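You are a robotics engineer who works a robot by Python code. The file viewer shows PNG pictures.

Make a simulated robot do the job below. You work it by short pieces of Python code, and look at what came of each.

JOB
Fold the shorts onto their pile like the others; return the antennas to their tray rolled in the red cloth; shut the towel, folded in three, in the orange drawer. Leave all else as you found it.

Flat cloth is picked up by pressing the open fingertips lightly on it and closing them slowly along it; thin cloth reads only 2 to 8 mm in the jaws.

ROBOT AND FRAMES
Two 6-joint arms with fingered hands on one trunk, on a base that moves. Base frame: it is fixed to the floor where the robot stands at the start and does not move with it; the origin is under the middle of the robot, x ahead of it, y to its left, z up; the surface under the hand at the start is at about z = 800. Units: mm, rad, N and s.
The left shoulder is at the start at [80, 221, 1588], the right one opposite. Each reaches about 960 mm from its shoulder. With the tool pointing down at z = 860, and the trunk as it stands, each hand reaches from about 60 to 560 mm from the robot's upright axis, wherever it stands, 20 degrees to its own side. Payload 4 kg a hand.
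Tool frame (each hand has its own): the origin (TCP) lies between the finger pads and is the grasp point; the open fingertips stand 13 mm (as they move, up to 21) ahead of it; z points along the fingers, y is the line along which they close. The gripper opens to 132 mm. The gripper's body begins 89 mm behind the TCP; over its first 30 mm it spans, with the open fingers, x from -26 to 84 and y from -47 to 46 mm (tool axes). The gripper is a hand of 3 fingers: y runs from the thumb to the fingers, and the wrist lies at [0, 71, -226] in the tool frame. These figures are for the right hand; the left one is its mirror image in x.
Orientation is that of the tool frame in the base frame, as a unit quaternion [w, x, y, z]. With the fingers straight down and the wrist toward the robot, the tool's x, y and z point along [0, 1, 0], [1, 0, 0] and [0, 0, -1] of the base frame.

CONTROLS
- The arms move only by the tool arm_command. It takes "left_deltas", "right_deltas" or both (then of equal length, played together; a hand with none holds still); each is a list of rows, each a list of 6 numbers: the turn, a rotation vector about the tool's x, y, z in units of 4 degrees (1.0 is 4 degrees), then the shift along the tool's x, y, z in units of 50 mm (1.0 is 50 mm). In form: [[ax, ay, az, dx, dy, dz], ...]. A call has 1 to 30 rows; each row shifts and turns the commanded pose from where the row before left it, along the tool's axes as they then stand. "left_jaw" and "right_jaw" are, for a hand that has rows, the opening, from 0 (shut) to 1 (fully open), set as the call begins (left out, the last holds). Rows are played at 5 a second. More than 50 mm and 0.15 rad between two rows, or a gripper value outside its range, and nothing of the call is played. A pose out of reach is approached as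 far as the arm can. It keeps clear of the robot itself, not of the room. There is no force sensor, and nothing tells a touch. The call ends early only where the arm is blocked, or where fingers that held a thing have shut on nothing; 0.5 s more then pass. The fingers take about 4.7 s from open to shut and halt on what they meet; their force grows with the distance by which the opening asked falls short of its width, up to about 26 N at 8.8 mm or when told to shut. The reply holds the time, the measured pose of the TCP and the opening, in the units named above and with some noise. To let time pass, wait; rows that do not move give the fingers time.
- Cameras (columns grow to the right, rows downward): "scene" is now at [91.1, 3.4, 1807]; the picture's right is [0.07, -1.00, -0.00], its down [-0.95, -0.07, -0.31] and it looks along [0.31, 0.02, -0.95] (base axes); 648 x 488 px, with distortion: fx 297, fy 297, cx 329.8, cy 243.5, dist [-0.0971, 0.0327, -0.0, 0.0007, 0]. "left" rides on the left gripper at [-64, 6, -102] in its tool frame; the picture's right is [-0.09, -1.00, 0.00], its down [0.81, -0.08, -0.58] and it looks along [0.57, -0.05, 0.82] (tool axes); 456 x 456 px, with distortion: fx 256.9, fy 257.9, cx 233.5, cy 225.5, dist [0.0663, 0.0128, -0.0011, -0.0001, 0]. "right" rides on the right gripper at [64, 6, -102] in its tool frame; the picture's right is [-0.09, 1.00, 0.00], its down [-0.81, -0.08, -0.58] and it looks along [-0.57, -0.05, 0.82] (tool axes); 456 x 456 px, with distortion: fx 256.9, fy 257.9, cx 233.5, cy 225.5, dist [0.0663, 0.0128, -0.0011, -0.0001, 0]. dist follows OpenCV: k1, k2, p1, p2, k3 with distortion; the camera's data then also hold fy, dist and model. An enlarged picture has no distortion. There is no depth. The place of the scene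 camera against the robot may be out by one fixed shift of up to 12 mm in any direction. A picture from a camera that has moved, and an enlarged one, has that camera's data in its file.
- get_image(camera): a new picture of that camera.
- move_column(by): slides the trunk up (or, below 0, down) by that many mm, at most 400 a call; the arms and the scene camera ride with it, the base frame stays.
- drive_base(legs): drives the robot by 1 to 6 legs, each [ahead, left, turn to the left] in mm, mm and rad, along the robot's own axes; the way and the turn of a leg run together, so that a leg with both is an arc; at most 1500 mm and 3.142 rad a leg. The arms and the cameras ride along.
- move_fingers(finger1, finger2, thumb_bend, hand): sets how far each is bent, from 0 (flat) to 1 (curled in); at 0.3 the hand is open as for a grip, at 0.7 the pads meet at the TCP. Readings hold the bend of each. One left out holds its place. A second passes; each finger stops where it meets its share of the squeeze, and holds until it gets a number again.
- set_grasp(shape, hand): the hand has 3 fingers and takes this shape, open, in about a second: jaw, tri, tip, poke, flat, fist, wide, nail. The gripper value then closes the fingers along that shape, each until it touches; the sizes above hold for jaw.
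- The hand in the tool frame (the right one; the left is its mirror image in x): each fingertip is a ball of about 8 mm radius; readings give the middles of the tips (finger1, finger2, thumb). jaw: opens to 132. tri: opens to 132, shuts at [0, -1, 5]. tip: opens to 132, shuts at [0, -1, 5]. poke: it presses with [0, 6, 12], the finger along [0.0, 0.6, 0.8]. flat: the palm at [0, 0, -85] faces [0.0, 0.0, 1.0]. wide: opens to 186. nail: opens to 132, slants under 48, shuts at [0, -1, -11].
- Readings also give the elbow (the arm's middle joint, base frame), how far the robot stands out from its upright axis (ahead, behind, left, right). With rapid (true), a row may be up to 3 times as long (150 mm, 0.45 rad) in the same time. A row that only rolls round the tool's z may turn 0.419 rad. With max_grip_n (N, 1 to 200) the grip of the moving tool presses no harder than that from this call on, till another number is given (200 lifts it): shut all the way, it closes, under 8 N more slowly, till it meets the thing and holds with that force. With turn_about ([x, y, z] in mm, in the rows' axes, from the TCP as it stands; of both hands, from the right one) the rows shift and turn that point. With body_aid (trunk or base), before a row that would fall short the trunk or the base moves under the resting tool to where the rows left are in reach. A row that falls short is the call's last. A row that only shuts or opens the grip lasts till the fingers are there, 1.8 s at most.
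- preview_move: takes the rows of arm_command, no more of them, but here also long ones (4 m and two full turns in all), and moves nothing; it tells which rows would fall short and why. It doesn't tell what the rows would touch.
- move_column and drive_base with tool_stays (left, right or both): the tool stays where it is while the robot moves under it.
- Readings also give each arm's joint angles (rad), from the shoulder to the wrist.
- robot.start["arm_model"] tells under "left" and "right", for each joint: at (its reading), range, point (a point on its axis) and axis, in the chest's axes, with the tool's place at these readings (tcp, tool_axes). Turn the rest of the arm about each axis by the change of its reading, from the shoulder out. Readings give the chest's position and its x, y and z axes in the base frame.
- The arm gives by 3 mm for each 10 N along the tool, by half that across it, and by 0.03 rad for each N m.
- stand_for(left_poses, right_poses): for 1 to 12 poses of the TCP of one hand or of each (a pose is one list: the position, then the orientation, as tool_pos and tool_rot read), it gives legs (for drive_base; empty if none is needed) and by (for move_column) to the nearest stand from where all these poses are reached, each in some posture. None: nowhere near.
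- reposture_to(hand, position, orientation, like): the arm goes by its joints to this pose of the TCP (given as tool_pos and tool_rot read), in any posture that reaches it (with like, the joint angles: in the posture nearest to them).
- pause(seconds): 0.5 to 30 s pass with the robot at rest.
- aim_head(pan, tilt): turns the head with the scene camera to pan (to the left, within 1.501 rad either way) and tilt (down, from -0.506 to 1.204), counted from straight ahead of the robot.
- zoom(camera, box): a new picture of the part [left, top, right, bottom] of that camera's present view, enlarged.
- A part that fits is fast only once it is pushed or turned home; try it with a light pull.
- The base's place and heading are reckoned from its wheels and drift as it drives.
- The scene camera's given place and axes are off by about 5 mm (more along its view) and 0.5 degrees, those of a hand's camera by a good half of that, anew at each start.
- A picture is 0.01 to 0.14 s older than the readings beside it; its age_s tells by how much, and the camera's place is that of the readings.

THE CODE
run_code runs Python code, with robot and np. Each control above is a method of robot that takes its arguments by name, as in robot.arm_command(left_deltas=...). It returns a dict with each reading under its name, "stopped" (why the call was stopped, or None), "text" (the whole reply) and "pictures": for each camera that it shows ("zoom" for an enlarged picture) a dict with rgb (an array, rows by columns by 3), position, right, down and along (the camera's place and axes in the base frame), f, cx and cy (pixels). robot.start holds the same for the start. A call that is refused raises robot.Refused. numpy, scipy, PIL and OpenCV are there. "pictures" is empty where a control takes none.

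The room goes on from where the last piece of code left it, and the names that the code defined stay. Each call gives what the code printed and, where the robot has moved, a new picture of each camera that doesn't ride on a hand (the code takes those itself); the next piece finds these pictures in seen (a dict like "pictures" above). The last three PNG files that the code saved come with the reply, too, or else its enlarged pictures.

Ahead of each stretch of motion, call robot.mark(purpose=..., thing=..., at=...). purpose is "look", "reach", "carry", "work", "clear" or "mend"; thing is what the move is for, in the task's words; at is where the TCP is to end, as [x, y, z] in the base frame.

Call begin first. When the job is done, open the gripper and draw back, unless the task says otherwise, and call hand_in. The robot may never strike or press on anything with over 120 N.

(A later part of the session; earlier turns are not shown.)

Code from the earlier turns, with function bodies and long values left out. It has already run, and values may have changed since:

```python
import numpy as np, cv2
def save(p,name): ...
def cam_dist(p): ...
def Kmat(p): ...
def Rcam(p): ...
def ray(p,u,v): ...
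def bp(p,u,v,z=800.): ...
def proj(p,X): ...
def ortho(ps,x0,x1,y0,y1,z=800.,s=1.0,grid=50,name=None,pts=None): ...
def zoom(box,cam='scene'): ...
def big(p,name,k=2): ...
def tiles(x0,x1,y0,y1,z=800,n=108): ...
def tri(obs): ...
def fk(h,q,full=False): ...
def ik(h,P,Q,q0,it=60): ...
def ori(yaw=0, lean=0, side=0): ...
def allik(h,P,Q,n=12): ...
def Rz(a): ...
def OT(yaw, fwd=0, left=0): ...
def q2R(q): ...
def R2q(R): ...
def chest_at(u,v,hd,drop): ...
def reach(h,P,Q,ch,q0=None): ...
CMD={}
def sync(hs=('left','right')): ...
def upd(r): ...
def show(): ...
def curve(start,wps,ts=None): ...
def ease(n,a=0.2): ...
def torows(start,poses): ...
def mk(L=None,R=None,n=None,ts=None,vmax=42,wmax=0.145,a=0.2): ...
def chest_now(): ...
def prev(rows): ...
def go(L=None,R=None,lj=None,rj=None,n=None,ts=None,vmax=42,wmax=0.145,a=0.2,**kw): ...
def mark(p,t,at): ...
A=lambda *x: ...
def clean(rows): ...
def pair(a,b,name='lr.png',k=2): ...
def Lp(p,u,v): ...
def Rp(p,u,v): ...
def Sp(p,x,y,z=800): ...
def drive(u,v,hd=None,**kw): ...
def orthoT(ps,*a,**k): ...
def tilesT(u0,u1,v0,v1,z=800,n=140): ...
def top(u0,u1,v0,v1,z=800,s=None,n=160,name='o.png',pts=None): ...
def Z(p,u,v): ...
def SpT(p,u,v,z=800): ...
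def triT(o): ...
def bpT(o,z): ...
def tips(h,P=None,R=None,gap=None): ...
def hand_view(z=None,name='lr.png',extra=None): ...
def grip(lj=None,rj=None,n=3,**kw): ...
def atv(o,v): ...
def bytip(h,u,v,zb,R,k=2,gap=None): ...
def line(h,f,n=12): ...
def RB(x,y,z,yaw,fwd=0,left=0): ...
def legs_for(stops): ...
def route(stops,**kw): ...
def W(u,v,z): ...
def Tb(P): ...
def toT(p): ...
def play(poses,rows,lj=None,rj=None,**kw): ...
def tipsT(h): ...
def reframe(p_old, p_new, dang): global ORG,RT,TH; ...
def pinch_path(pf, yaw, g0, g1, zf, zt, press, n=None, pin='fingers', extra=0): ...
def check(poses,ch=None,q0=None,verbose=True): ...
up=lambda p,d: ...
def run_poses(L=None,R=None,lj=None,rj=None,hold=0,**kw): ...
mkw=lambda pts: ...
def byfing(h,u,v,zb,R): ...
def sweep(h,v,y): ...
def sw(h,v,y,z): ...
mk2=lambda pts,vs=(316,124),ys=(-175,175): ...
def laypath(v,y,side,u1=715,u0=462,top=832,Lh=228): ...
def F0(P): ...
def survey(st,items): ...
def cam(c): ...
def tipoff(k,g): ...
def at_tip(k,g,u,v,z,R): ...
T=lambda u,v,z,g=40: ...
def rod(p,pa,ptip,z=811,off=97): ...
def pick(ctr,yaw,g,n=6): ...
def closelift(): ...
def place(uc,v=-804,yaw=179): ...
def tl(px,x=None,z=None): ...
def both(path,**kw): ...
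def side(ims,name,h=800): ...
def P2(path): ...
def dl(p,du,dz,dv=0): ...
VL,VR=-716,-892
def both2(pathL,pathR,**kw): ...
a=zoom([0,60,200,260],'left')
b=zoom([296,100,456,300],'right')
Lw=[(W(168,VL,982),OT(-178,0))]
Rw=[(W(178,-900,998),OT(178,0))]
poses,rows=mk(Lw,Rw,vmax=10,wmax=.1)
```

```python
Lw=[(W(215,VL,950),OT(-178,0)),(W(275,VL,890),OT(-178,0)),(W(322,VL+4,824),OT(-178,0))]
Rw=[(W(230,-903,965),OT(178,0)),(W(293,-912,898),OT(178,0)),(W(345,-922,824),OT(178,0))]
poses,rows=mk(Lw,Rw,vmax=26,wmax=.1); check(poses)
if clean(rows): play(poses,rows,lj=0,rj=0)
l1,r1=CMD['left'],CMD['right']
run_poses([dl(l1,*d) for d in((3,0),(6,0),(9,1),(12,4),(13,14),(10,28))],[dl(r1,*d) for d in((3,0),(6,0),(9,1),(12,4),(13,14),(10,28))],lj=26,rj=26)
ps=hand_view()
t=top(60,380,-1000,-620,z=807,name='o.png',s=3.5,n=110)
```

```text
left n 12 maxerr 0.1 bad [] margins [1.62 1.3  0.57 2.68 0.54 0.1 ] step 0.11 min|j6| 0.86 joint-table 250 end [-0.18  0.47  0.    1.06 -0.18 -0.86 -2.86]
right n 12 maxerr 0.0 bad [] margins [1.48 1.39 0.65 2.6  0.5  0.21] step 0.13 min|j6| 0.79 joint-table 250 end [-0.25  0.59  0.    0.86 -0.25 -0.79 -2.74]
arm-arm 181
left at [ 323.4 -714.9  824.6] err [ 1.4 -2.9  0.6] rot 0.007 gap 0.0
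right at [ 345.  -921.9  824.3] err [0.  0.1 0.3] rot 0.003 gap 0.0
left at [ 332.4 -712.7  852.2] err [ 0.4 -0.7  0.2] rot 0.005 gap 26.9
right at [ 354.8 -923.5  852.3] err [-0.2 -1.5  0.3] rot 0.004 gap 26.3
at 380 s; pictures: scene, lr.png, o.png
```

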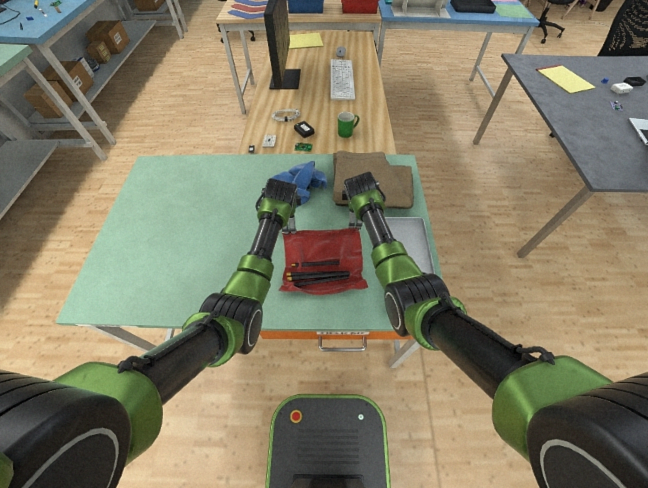

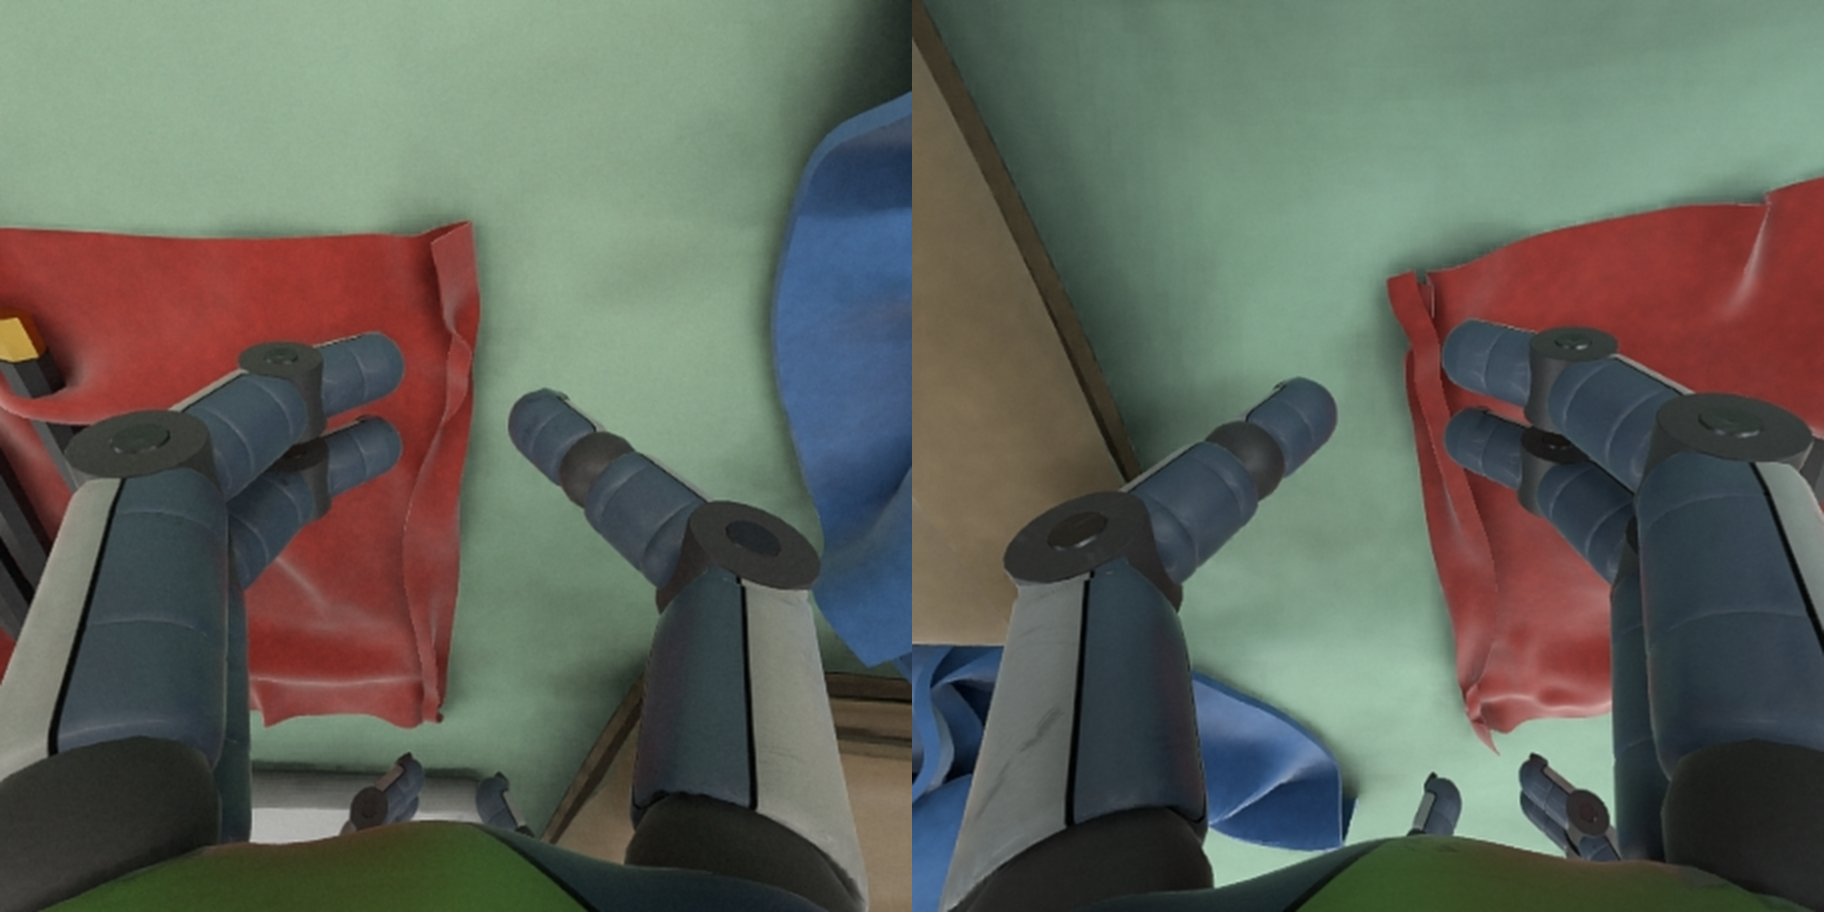

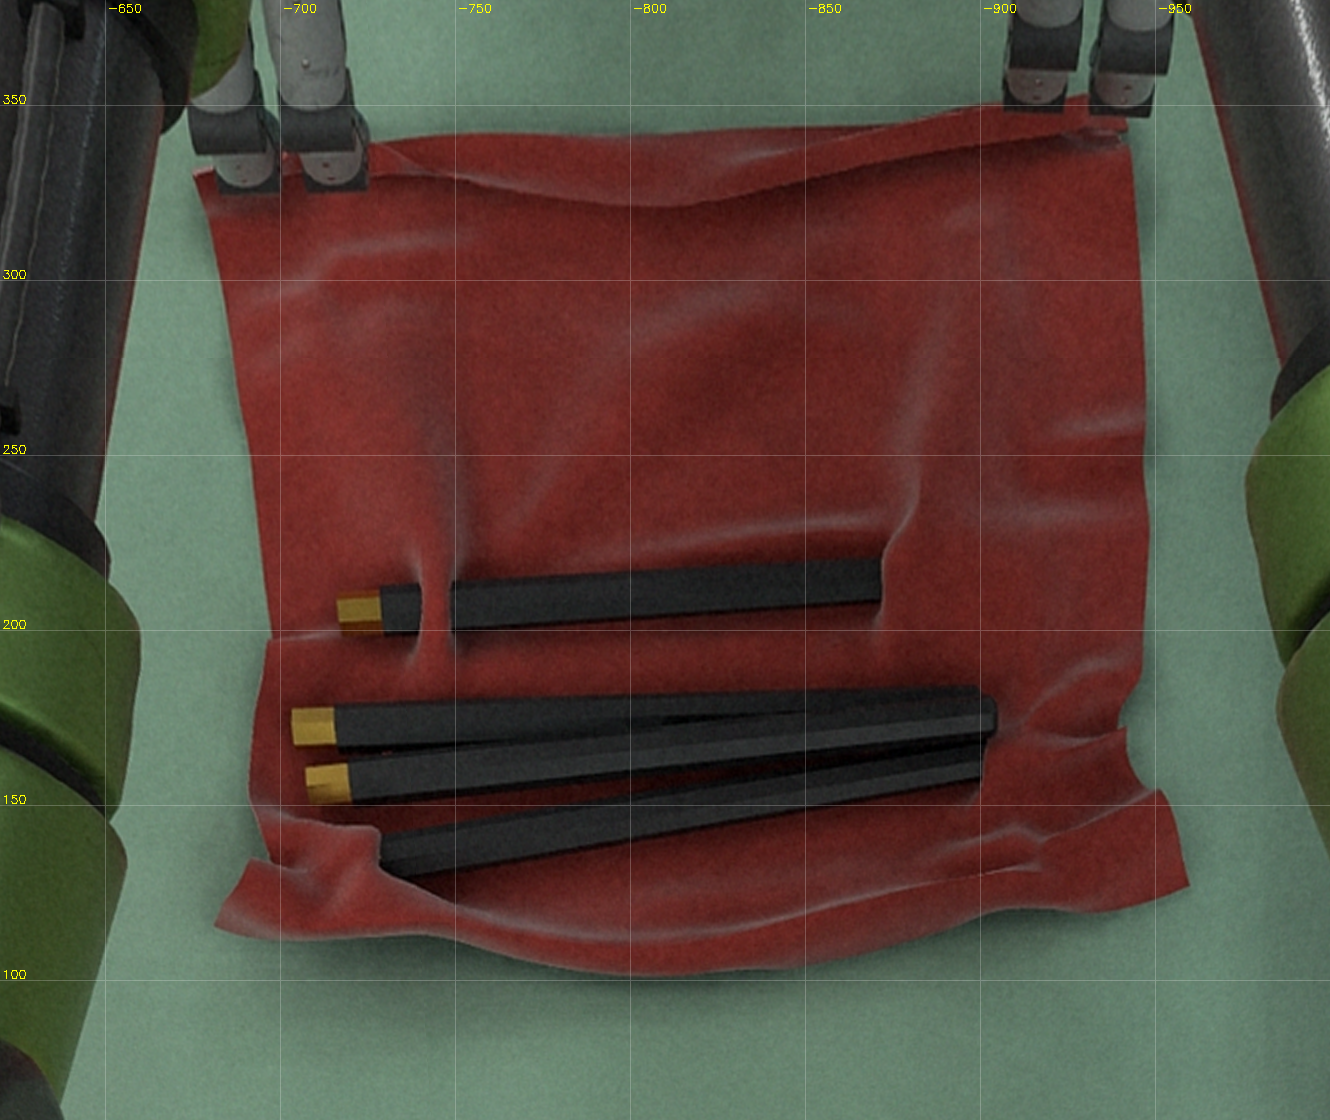

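```python
mark('mend','caught antenna: slide it out of the cloth',W(210,-820,815))
Rp_=OT(179,0,20)
pinR=(W(190,-930,830),Rp_)
Lw=[(W(280,-760,868),OT(-177)),(W(210,-820,836),OT(-176.7))]
Rw=[(W(280,-935,868),OT(178,0,12)),pinR]
poses,rows=mk(Lw,Rw,vmax=25,wmax=.1); check(poses)
if clean(rows): play(poses,rows,lj=22,rj=76)
print(tipsT('left'),tipsT('right'))
ps=hand_view(806)
```

```text
left n 9 maxerr 0.1 bad [] margins [1.42 1.39 1.12 2.5  0.91 0.14] step 0.08 min|j6| 0.95 joint-table 262 end [-0.45  0.24  0.    1.44 -0.36 -1.08 -2.56]
right n 9 maxerr 0.0 bad [] margins [1.63 1.22 0.96 2.66 0.99 0.08] step 0.16 min|j6| 0.90 joint-table 242 end [-0.14  0.06  0.    1.61  0.2  -0.94 -2.92]
arm-arm 150
left at [ 211.  -821.6  836. ] err [ 1.  -1.6  0. ] rot 0.006 gap 21.3
right at [ 190.1 -932.3  830.6] err [ 0.1 -2.3  0.6] rot 0.005 gap 75.9
[[ 191.3 -811.1  830.9]
 [ 192.7 -835.   831. ]
 [ 231.5 -820.8  831.4]] [[ 144.6 -940.5  821.9]
 [ 144.3 -918.7  830.5]
 [ 237.5 -931.5  826.4]]
at 383 s; pictures: scene, lr.png
```

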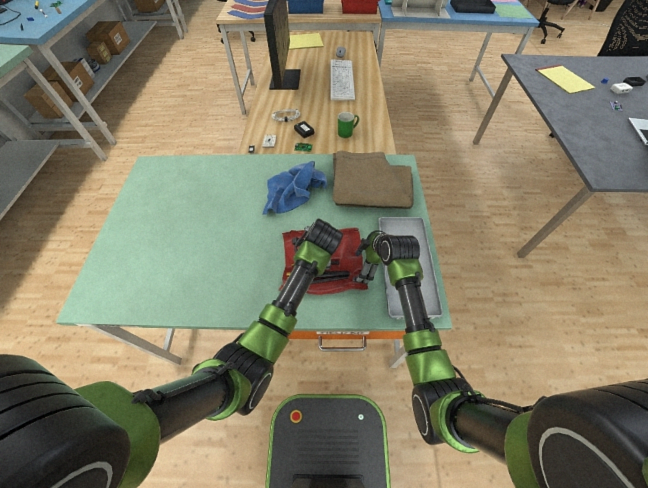

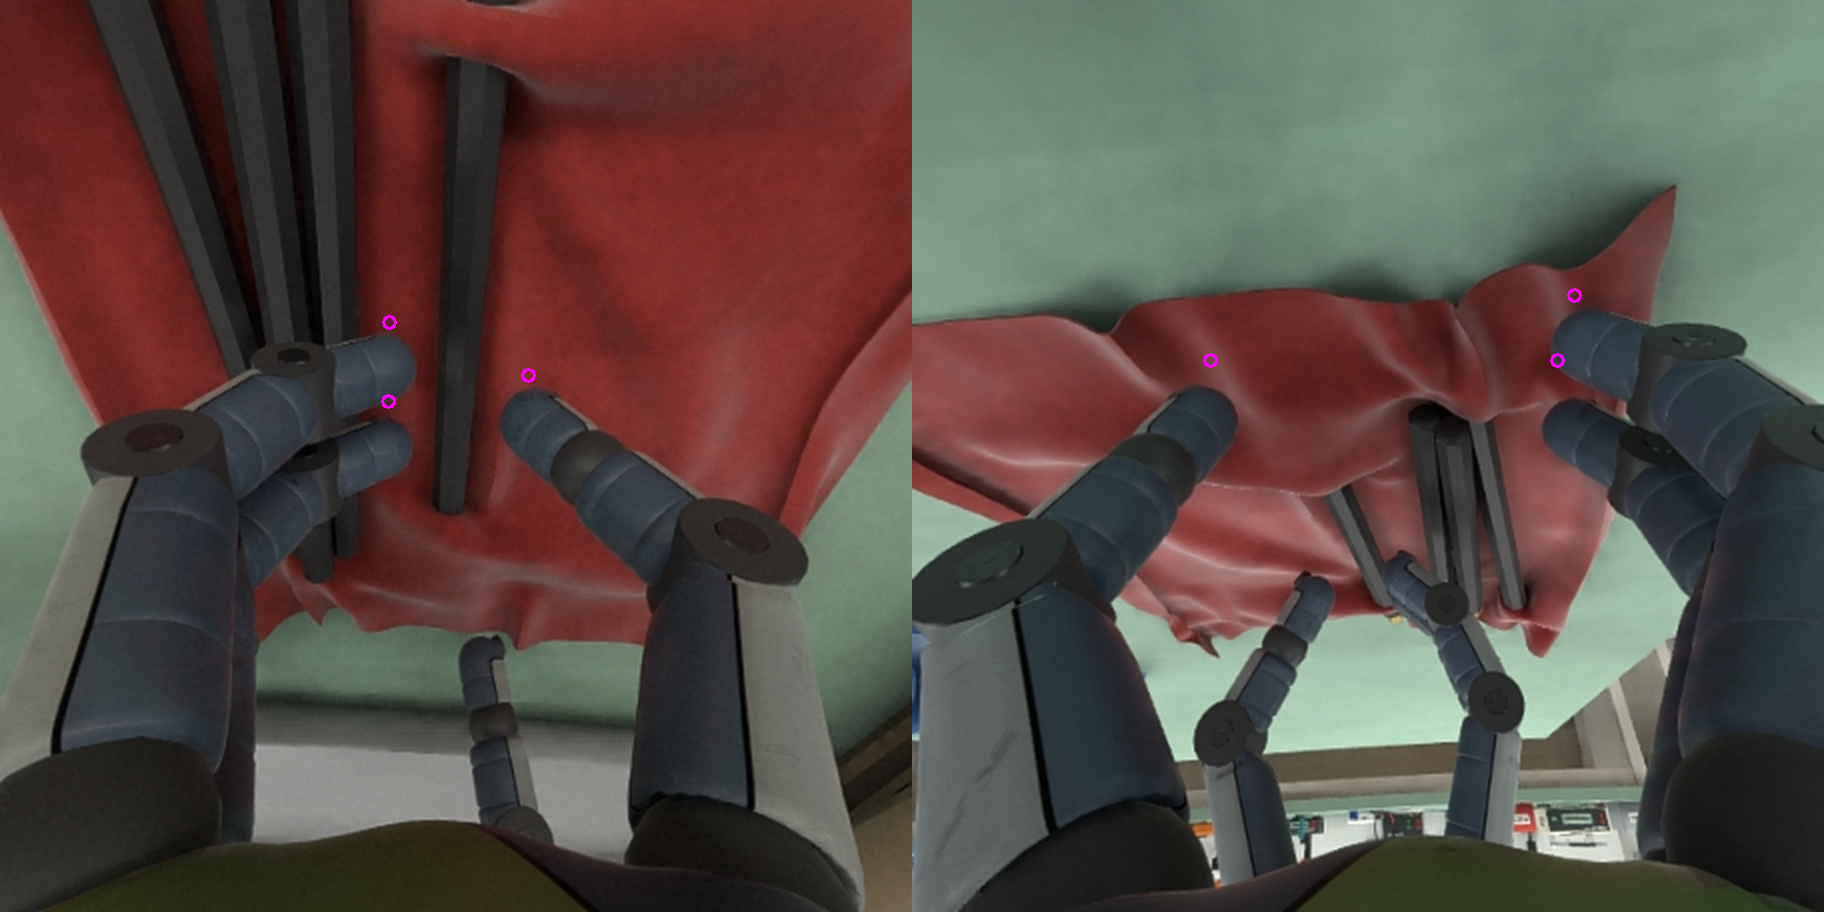

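```python
pinR=(W(190,-926,813.8),OT(179,-2.8,20))
go([(W(210.5,-820,815.4),OT(-176.7))],[pinR],n=4)
print(tipsT('left'),tipsT('right'))
run_poses([CMD['left']]*4,None,lj=0,max_grip_n=14)
l1=CMD['left']
run_poses([dl(l1,-.058*s,z,s) for s,z in((2,1.5),(7,2.5),(14,3),(22,3),(30,3),(38,3),(45,3),(50,4))],None,lj=0)
ps=hand_view()
t=top(80,300,-1000,-620,z=809,name='o.png',s=3.5,n=110)
```

```text
left at [ 211.2 -822.   816.2] err [ 0.7 -2.   0.8] rot 0.003 gap 21.3
right at [ 190.5 -929.   816.7] err [ 0.5 -3.   2.9] rot 0.010 gap 75.6
[[ 191.5 -811.5  811.1]
 [ 192.8 -835.4  811.2]
 [ 231.7 -821.2  811.6]] [[ 144.7 -937.8  809.8]
 [ 144.5 -916.   818.4]
 [ 237.6 -927.7  810.6]]
left at [ 210.9 -821.3  815.9] err [ 0.4 -1.3  0.5] rot 0.003 gap 5.6
left at [ 208.2 -771.6  819.9] err [ 0.6 -1.6  0.5] rot 0.004 gap 5.6
at 389 s; pictures: scene, lr.png, o.png
```

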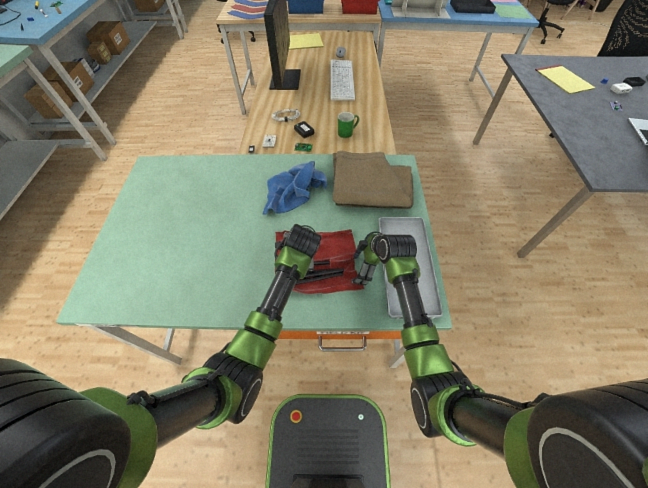

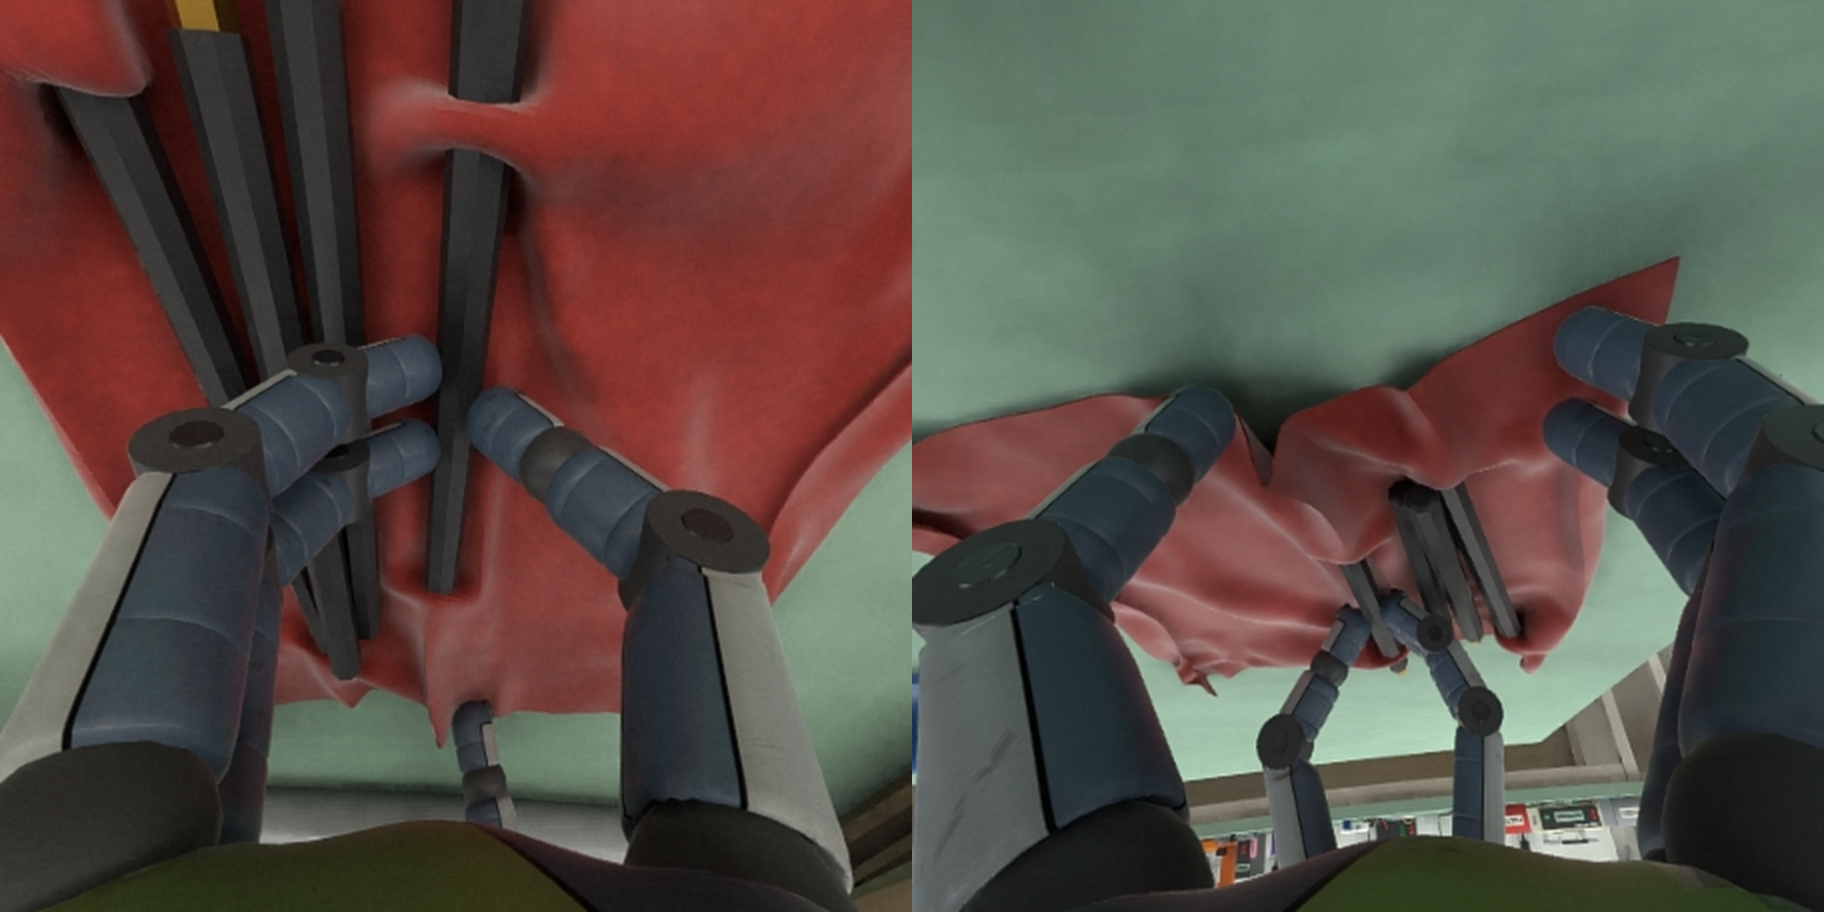

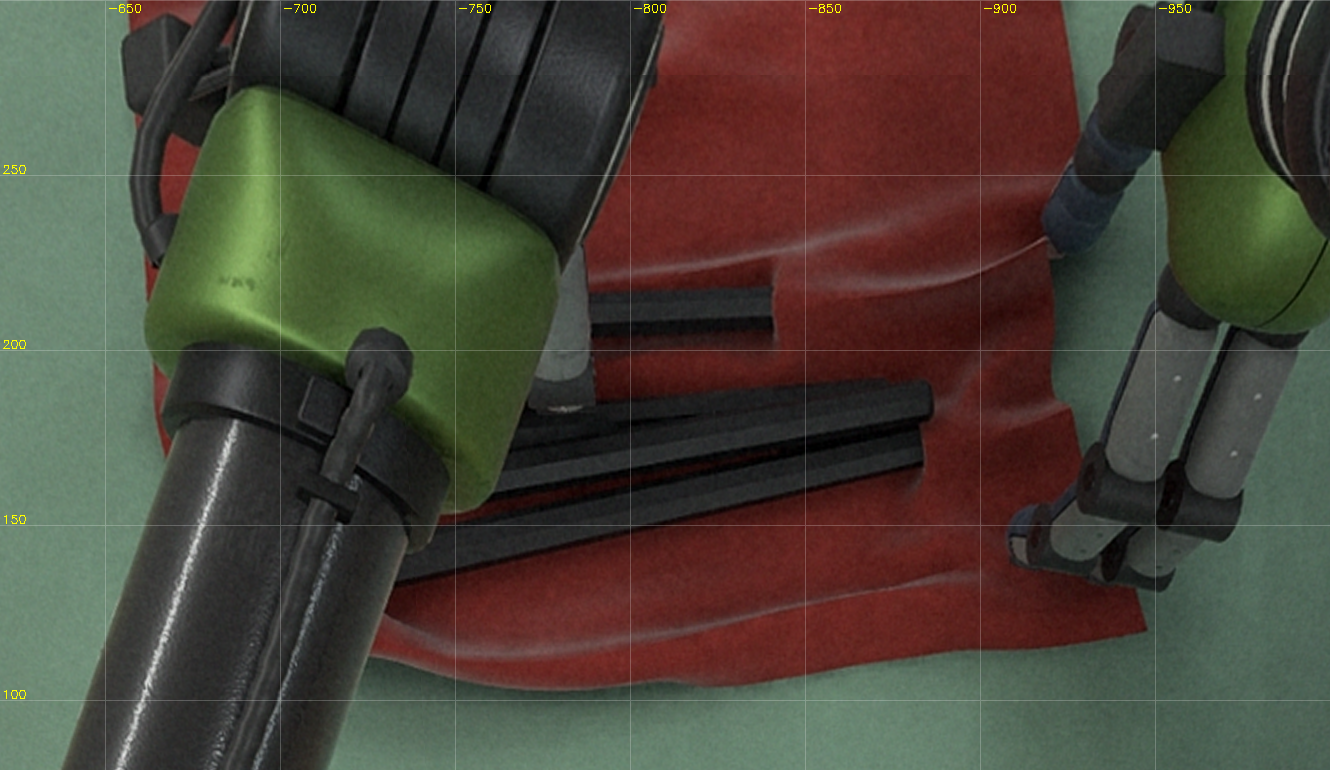

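```python
Rq=OT(179,0,4)
Rw=[(W(195,-924,836),OT(179,-2,17)),(W(220,-907,834),OT(179,0,6)),(W(222,-905,826),Rq)]
poses,rows=mk([CMD['left']],Rw,n=8); check(poses)
poses,rows=mk(None,Rw,n=8)
play(poses,rows,rj=36,max_grip_n=200)
go(None,[(W(222,-905,812.8),Rq)],n=3)
print(tipsT('right'))
run_poses(None,[CMD['right']]*8,rj=0)
print(tipsT('right'))
ps=hand_view()
```

```text
left n 8 maxerr 0.0 bad [] margins [1.52 1.33 1.1  2.56 0.99 0.34] step 0.00 min|j6| 1.02 joint-table 245 end [-0.35  0.18  0.    1.47 -0.3  -1.02 -2.66]
right n 8 maxerr 0.1 bad [] margins [1.55 1.25 0.98 2.67 1.01 0.09] step 0.06 min|j6| 0.96 joint-table 239 end [-0.31  0.21  0.    1.45 -0.19 -0.99 -2.73]
arm-arm 144
right at [ 222.2 -907.5  825.8] err [ 0.2 -2.5 -0.2] rot 0.005 gap 35.3
right at [ 221.7 -907.2  815.1] err [-0.3 -2.2  2.3] rot 0.005 gap 35.6
[[ 195.1 -919.2  809.3]
 [ 196.1 -894.8  810.9]
 [ 248.4 -907.4  810.6]]
right at [ 222.3 -906.7  815.3] err [ 0.3 -1.7  2.5] rot 0.001 gap 0.0
[[ 217.2 -917.8  809.6]
 [ 216.2 -894.   810.1]
 [ 227.  -906.2  810.8]]
at 397 s; pictures: scene, lr.png
```

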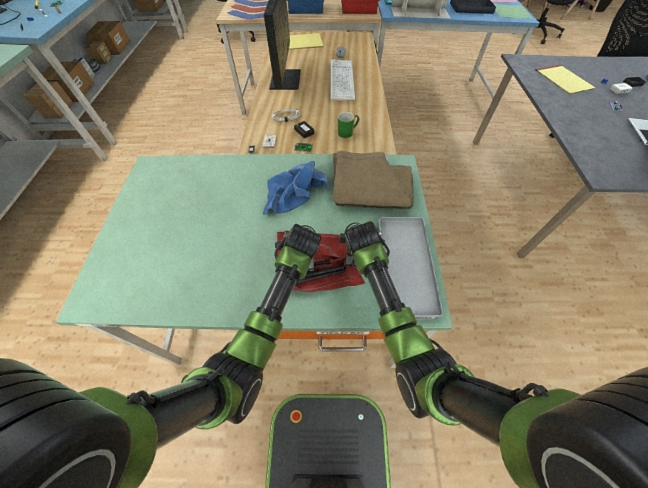

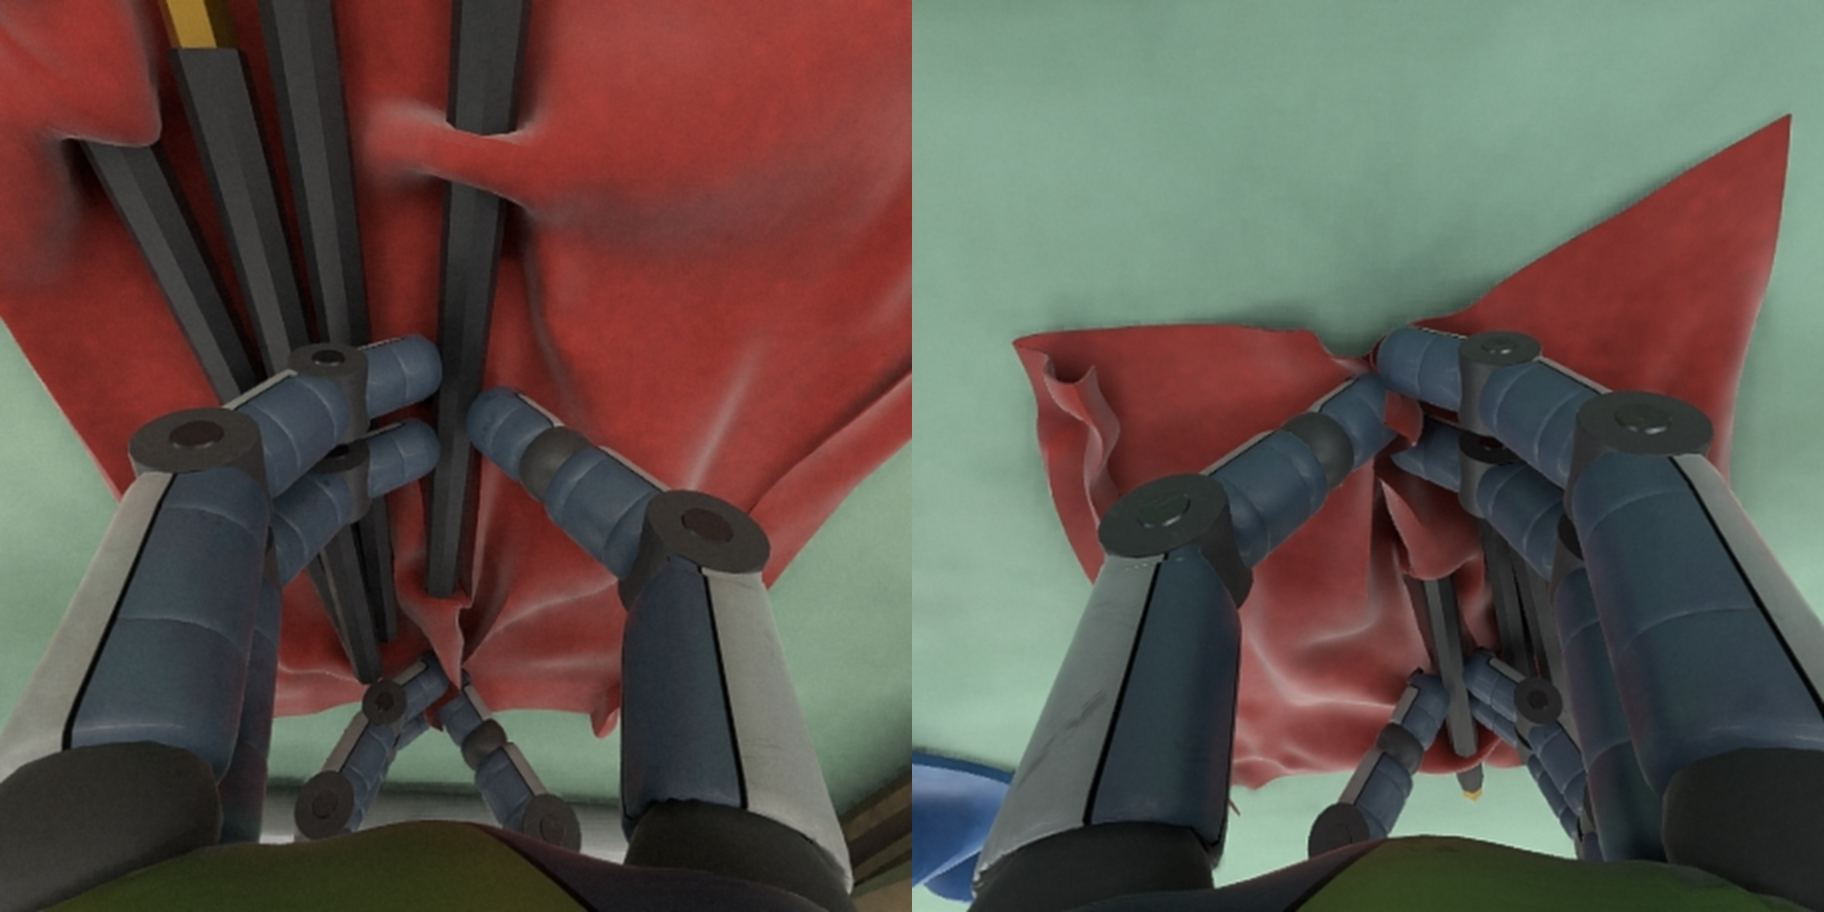

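```python
r1=CMD['right']
run_poses(None,[dl(r1,0,z,-s) for s,z in((1,3),(5,5),(11,6),(18,6),(25,6),(31,6),(34,6))],rj=0)
ps=hand_view()
t=top(80,300,-1000,-620,z=809,name='o.png',s=3.5,n=110)
```

```text
right at [ 221.5 -941.   818.8] err [-0.5 -2.   0. ] rot 0.005 gap 0.0
at 406 s; pictures: scene, lr.png, o.png
```

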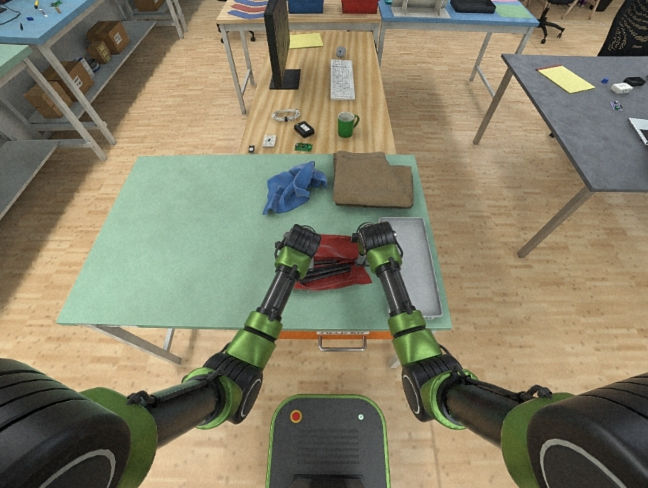

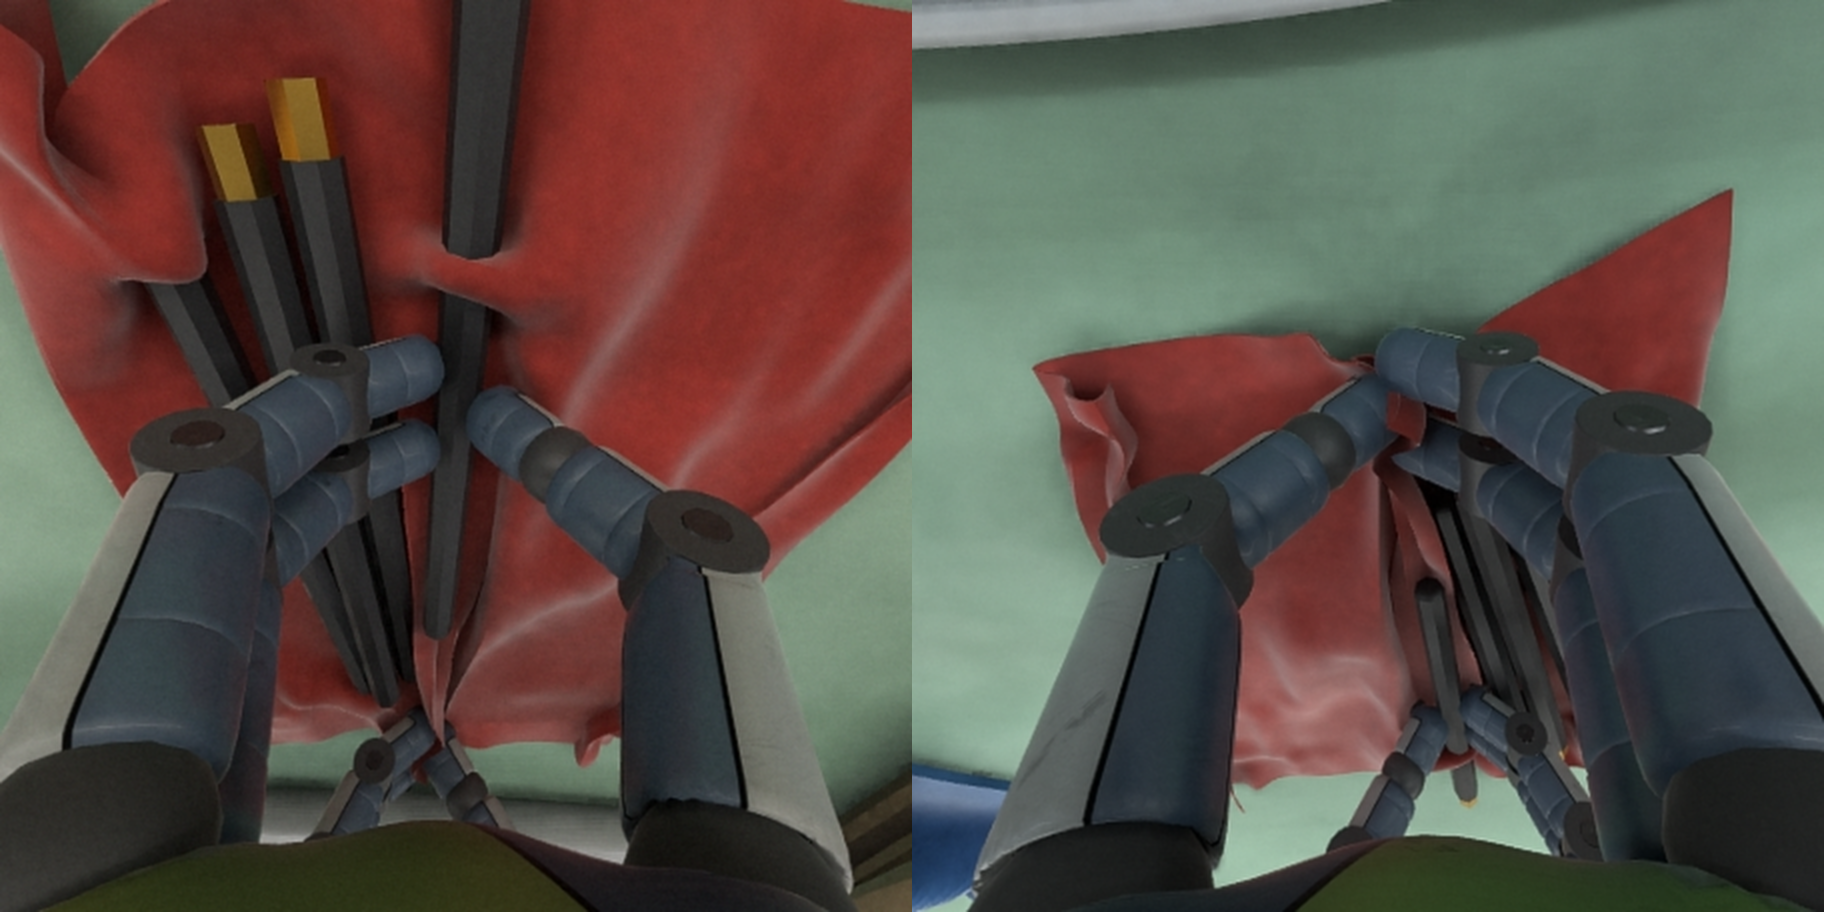

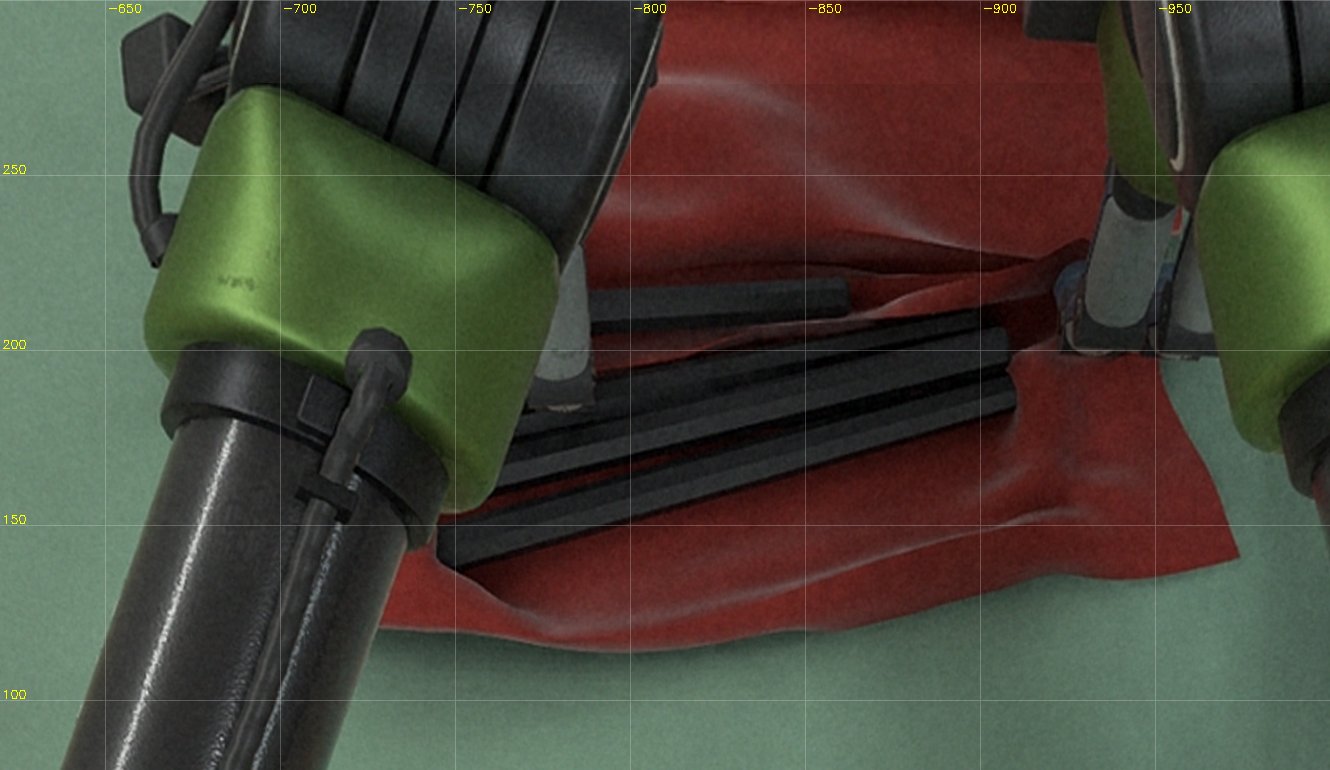

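```python
l1=CMD['left']
run_poses([dl(l1,0,-3),dl(l1,0,-3.5),dl(l1,0,-3),dl(l1,0,2),dl(l1,-.5,12,6),dl(l1,-1.5,17,28),dl(l1,-3,16,52),dl(l1,-3.5,12,62)],None,lj=24,max_grip_n=200)
print(tipsT('left'))
ps=hand_view(807)
```

```text
left at [ 204.6 -709.1  831.7] err [ 0.5 -1.1  0.3] rot 0.004 gap 24.9
[[ 184.1 -698.2  826.6]
 [ 185.9 -722.7  826.9]
 [ 225.  -707.4  828.3]]
at 413 s; pictures: scene, lr.png
```

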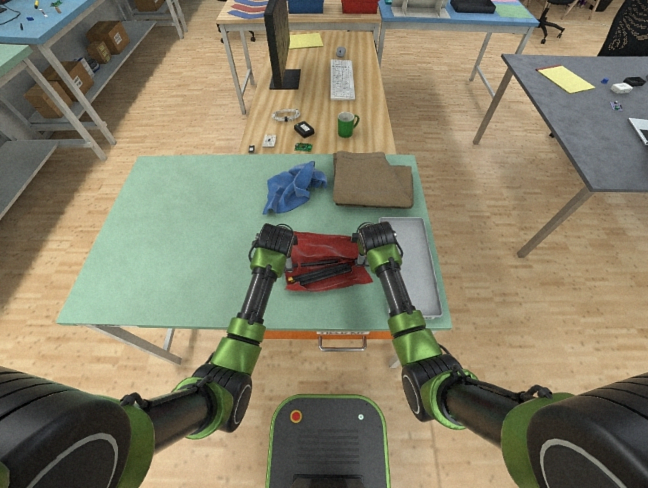

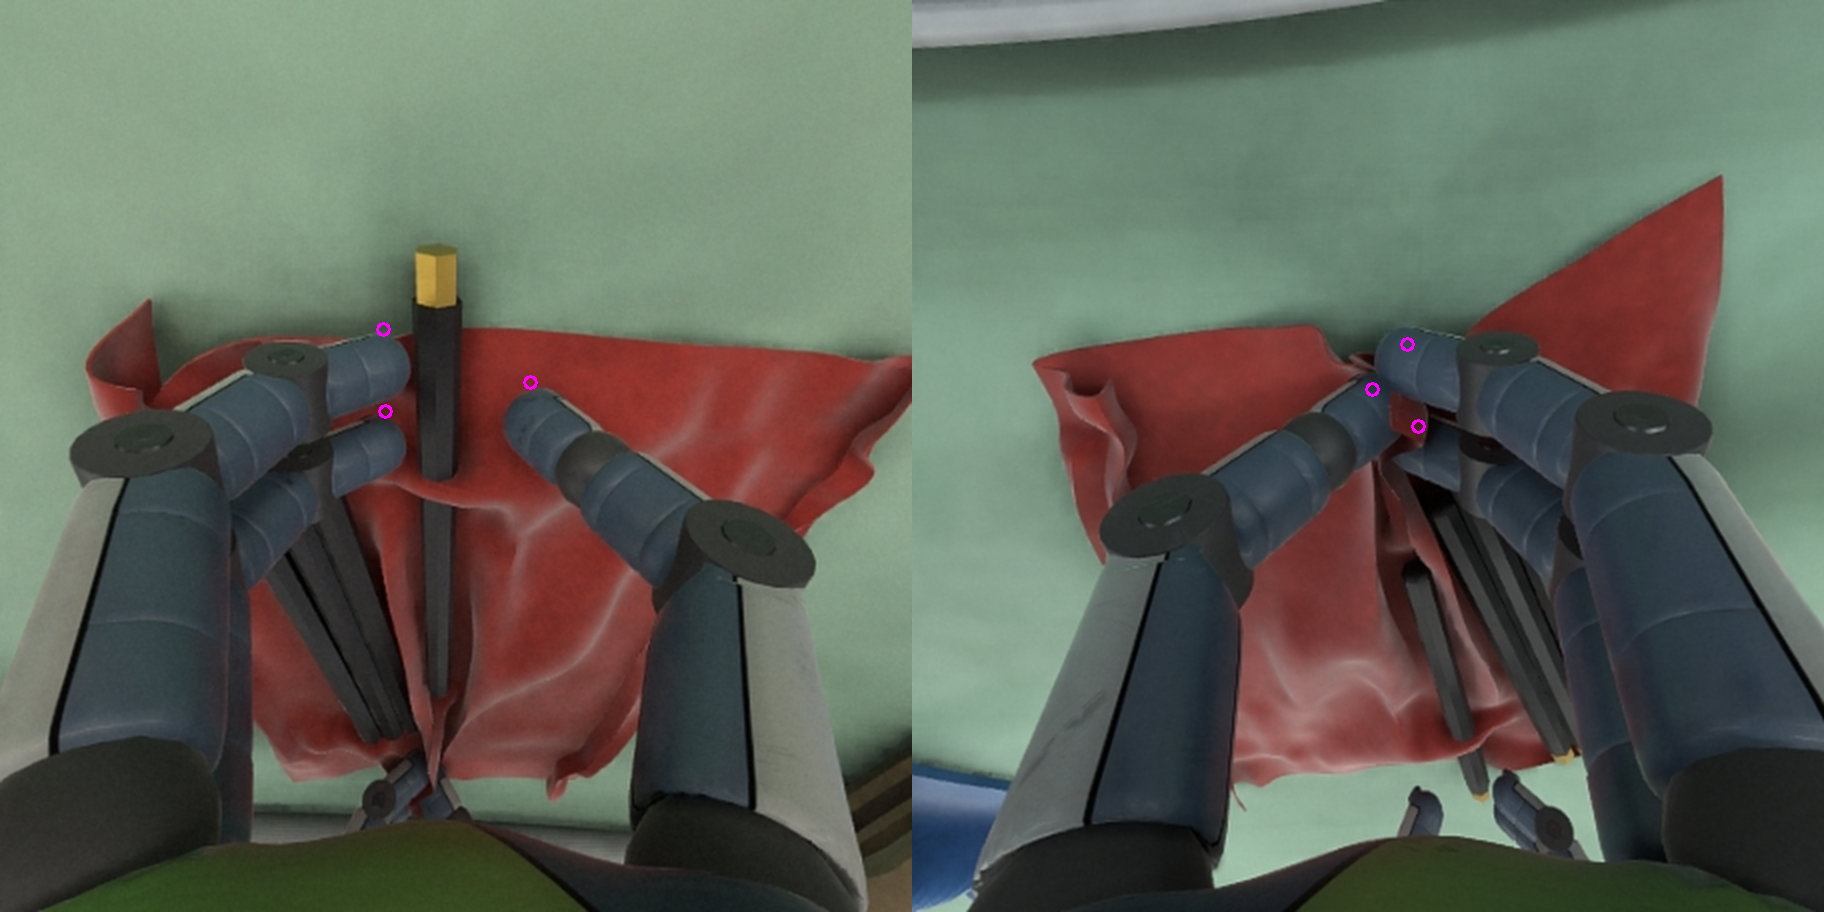

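```python
a,b=bpT(Lp(ps[0],437,310),807),bpT(Lp(ps[0],439,690),808); print(a,b,bpT(Lp(ps[0],436,255),807))
d=(a-b); d[2]=0; d/=np.linalg.norm(d); yawL=np.degrees(np.arctan2(d[1],d[0]))+90-360; print(d,yawL)
g=a+d*(-696-a[1])/d[1]
go([(W(g[0],g[1],825),OT(yawL)),(W(g[0],g[1],814.8),OT(yawL))],None,n=4)
run_poses([CMD['left']]*4,None,lj=0,max_grip_n=20)
l1=CMD['left']
run_poses([dl(l1,d[0]*s,z,d[1]*s) for s,z in((2,2),(8,3),(18,4),(32,4),(48,4),(64,4),(80,4),(96,4),(110,4),(122,4),(130,5),(134,8))],None,lj=0)
ps=hand_view()
t=top(80,300,-1000,-620,z=809,name='o.png',s=3.5,n=110)
```

```text
[ 197.1 -691.1  807. ] [ 217.8 -859.4  808. ] [ 195.4 -678.1  807. ]
[-0.12207476  0.99252091  0.        ] -172.98814172552488
left at [ 198.2 -696.7  814.9] err [ 0.5 -0.7  0.1] rot 0.002 gap 24.9
left at [ 198.2 -696.9  815. ] err [ 0.5 -0.9  0.2] rot 0.002 gap 8.7
left at [ 187.  -602.1  818.7] err [  5.6 -39.1  -4.1] rot 0.009 gap 8.7
at 426 s; pictures: scene, lr.png, o.png
```

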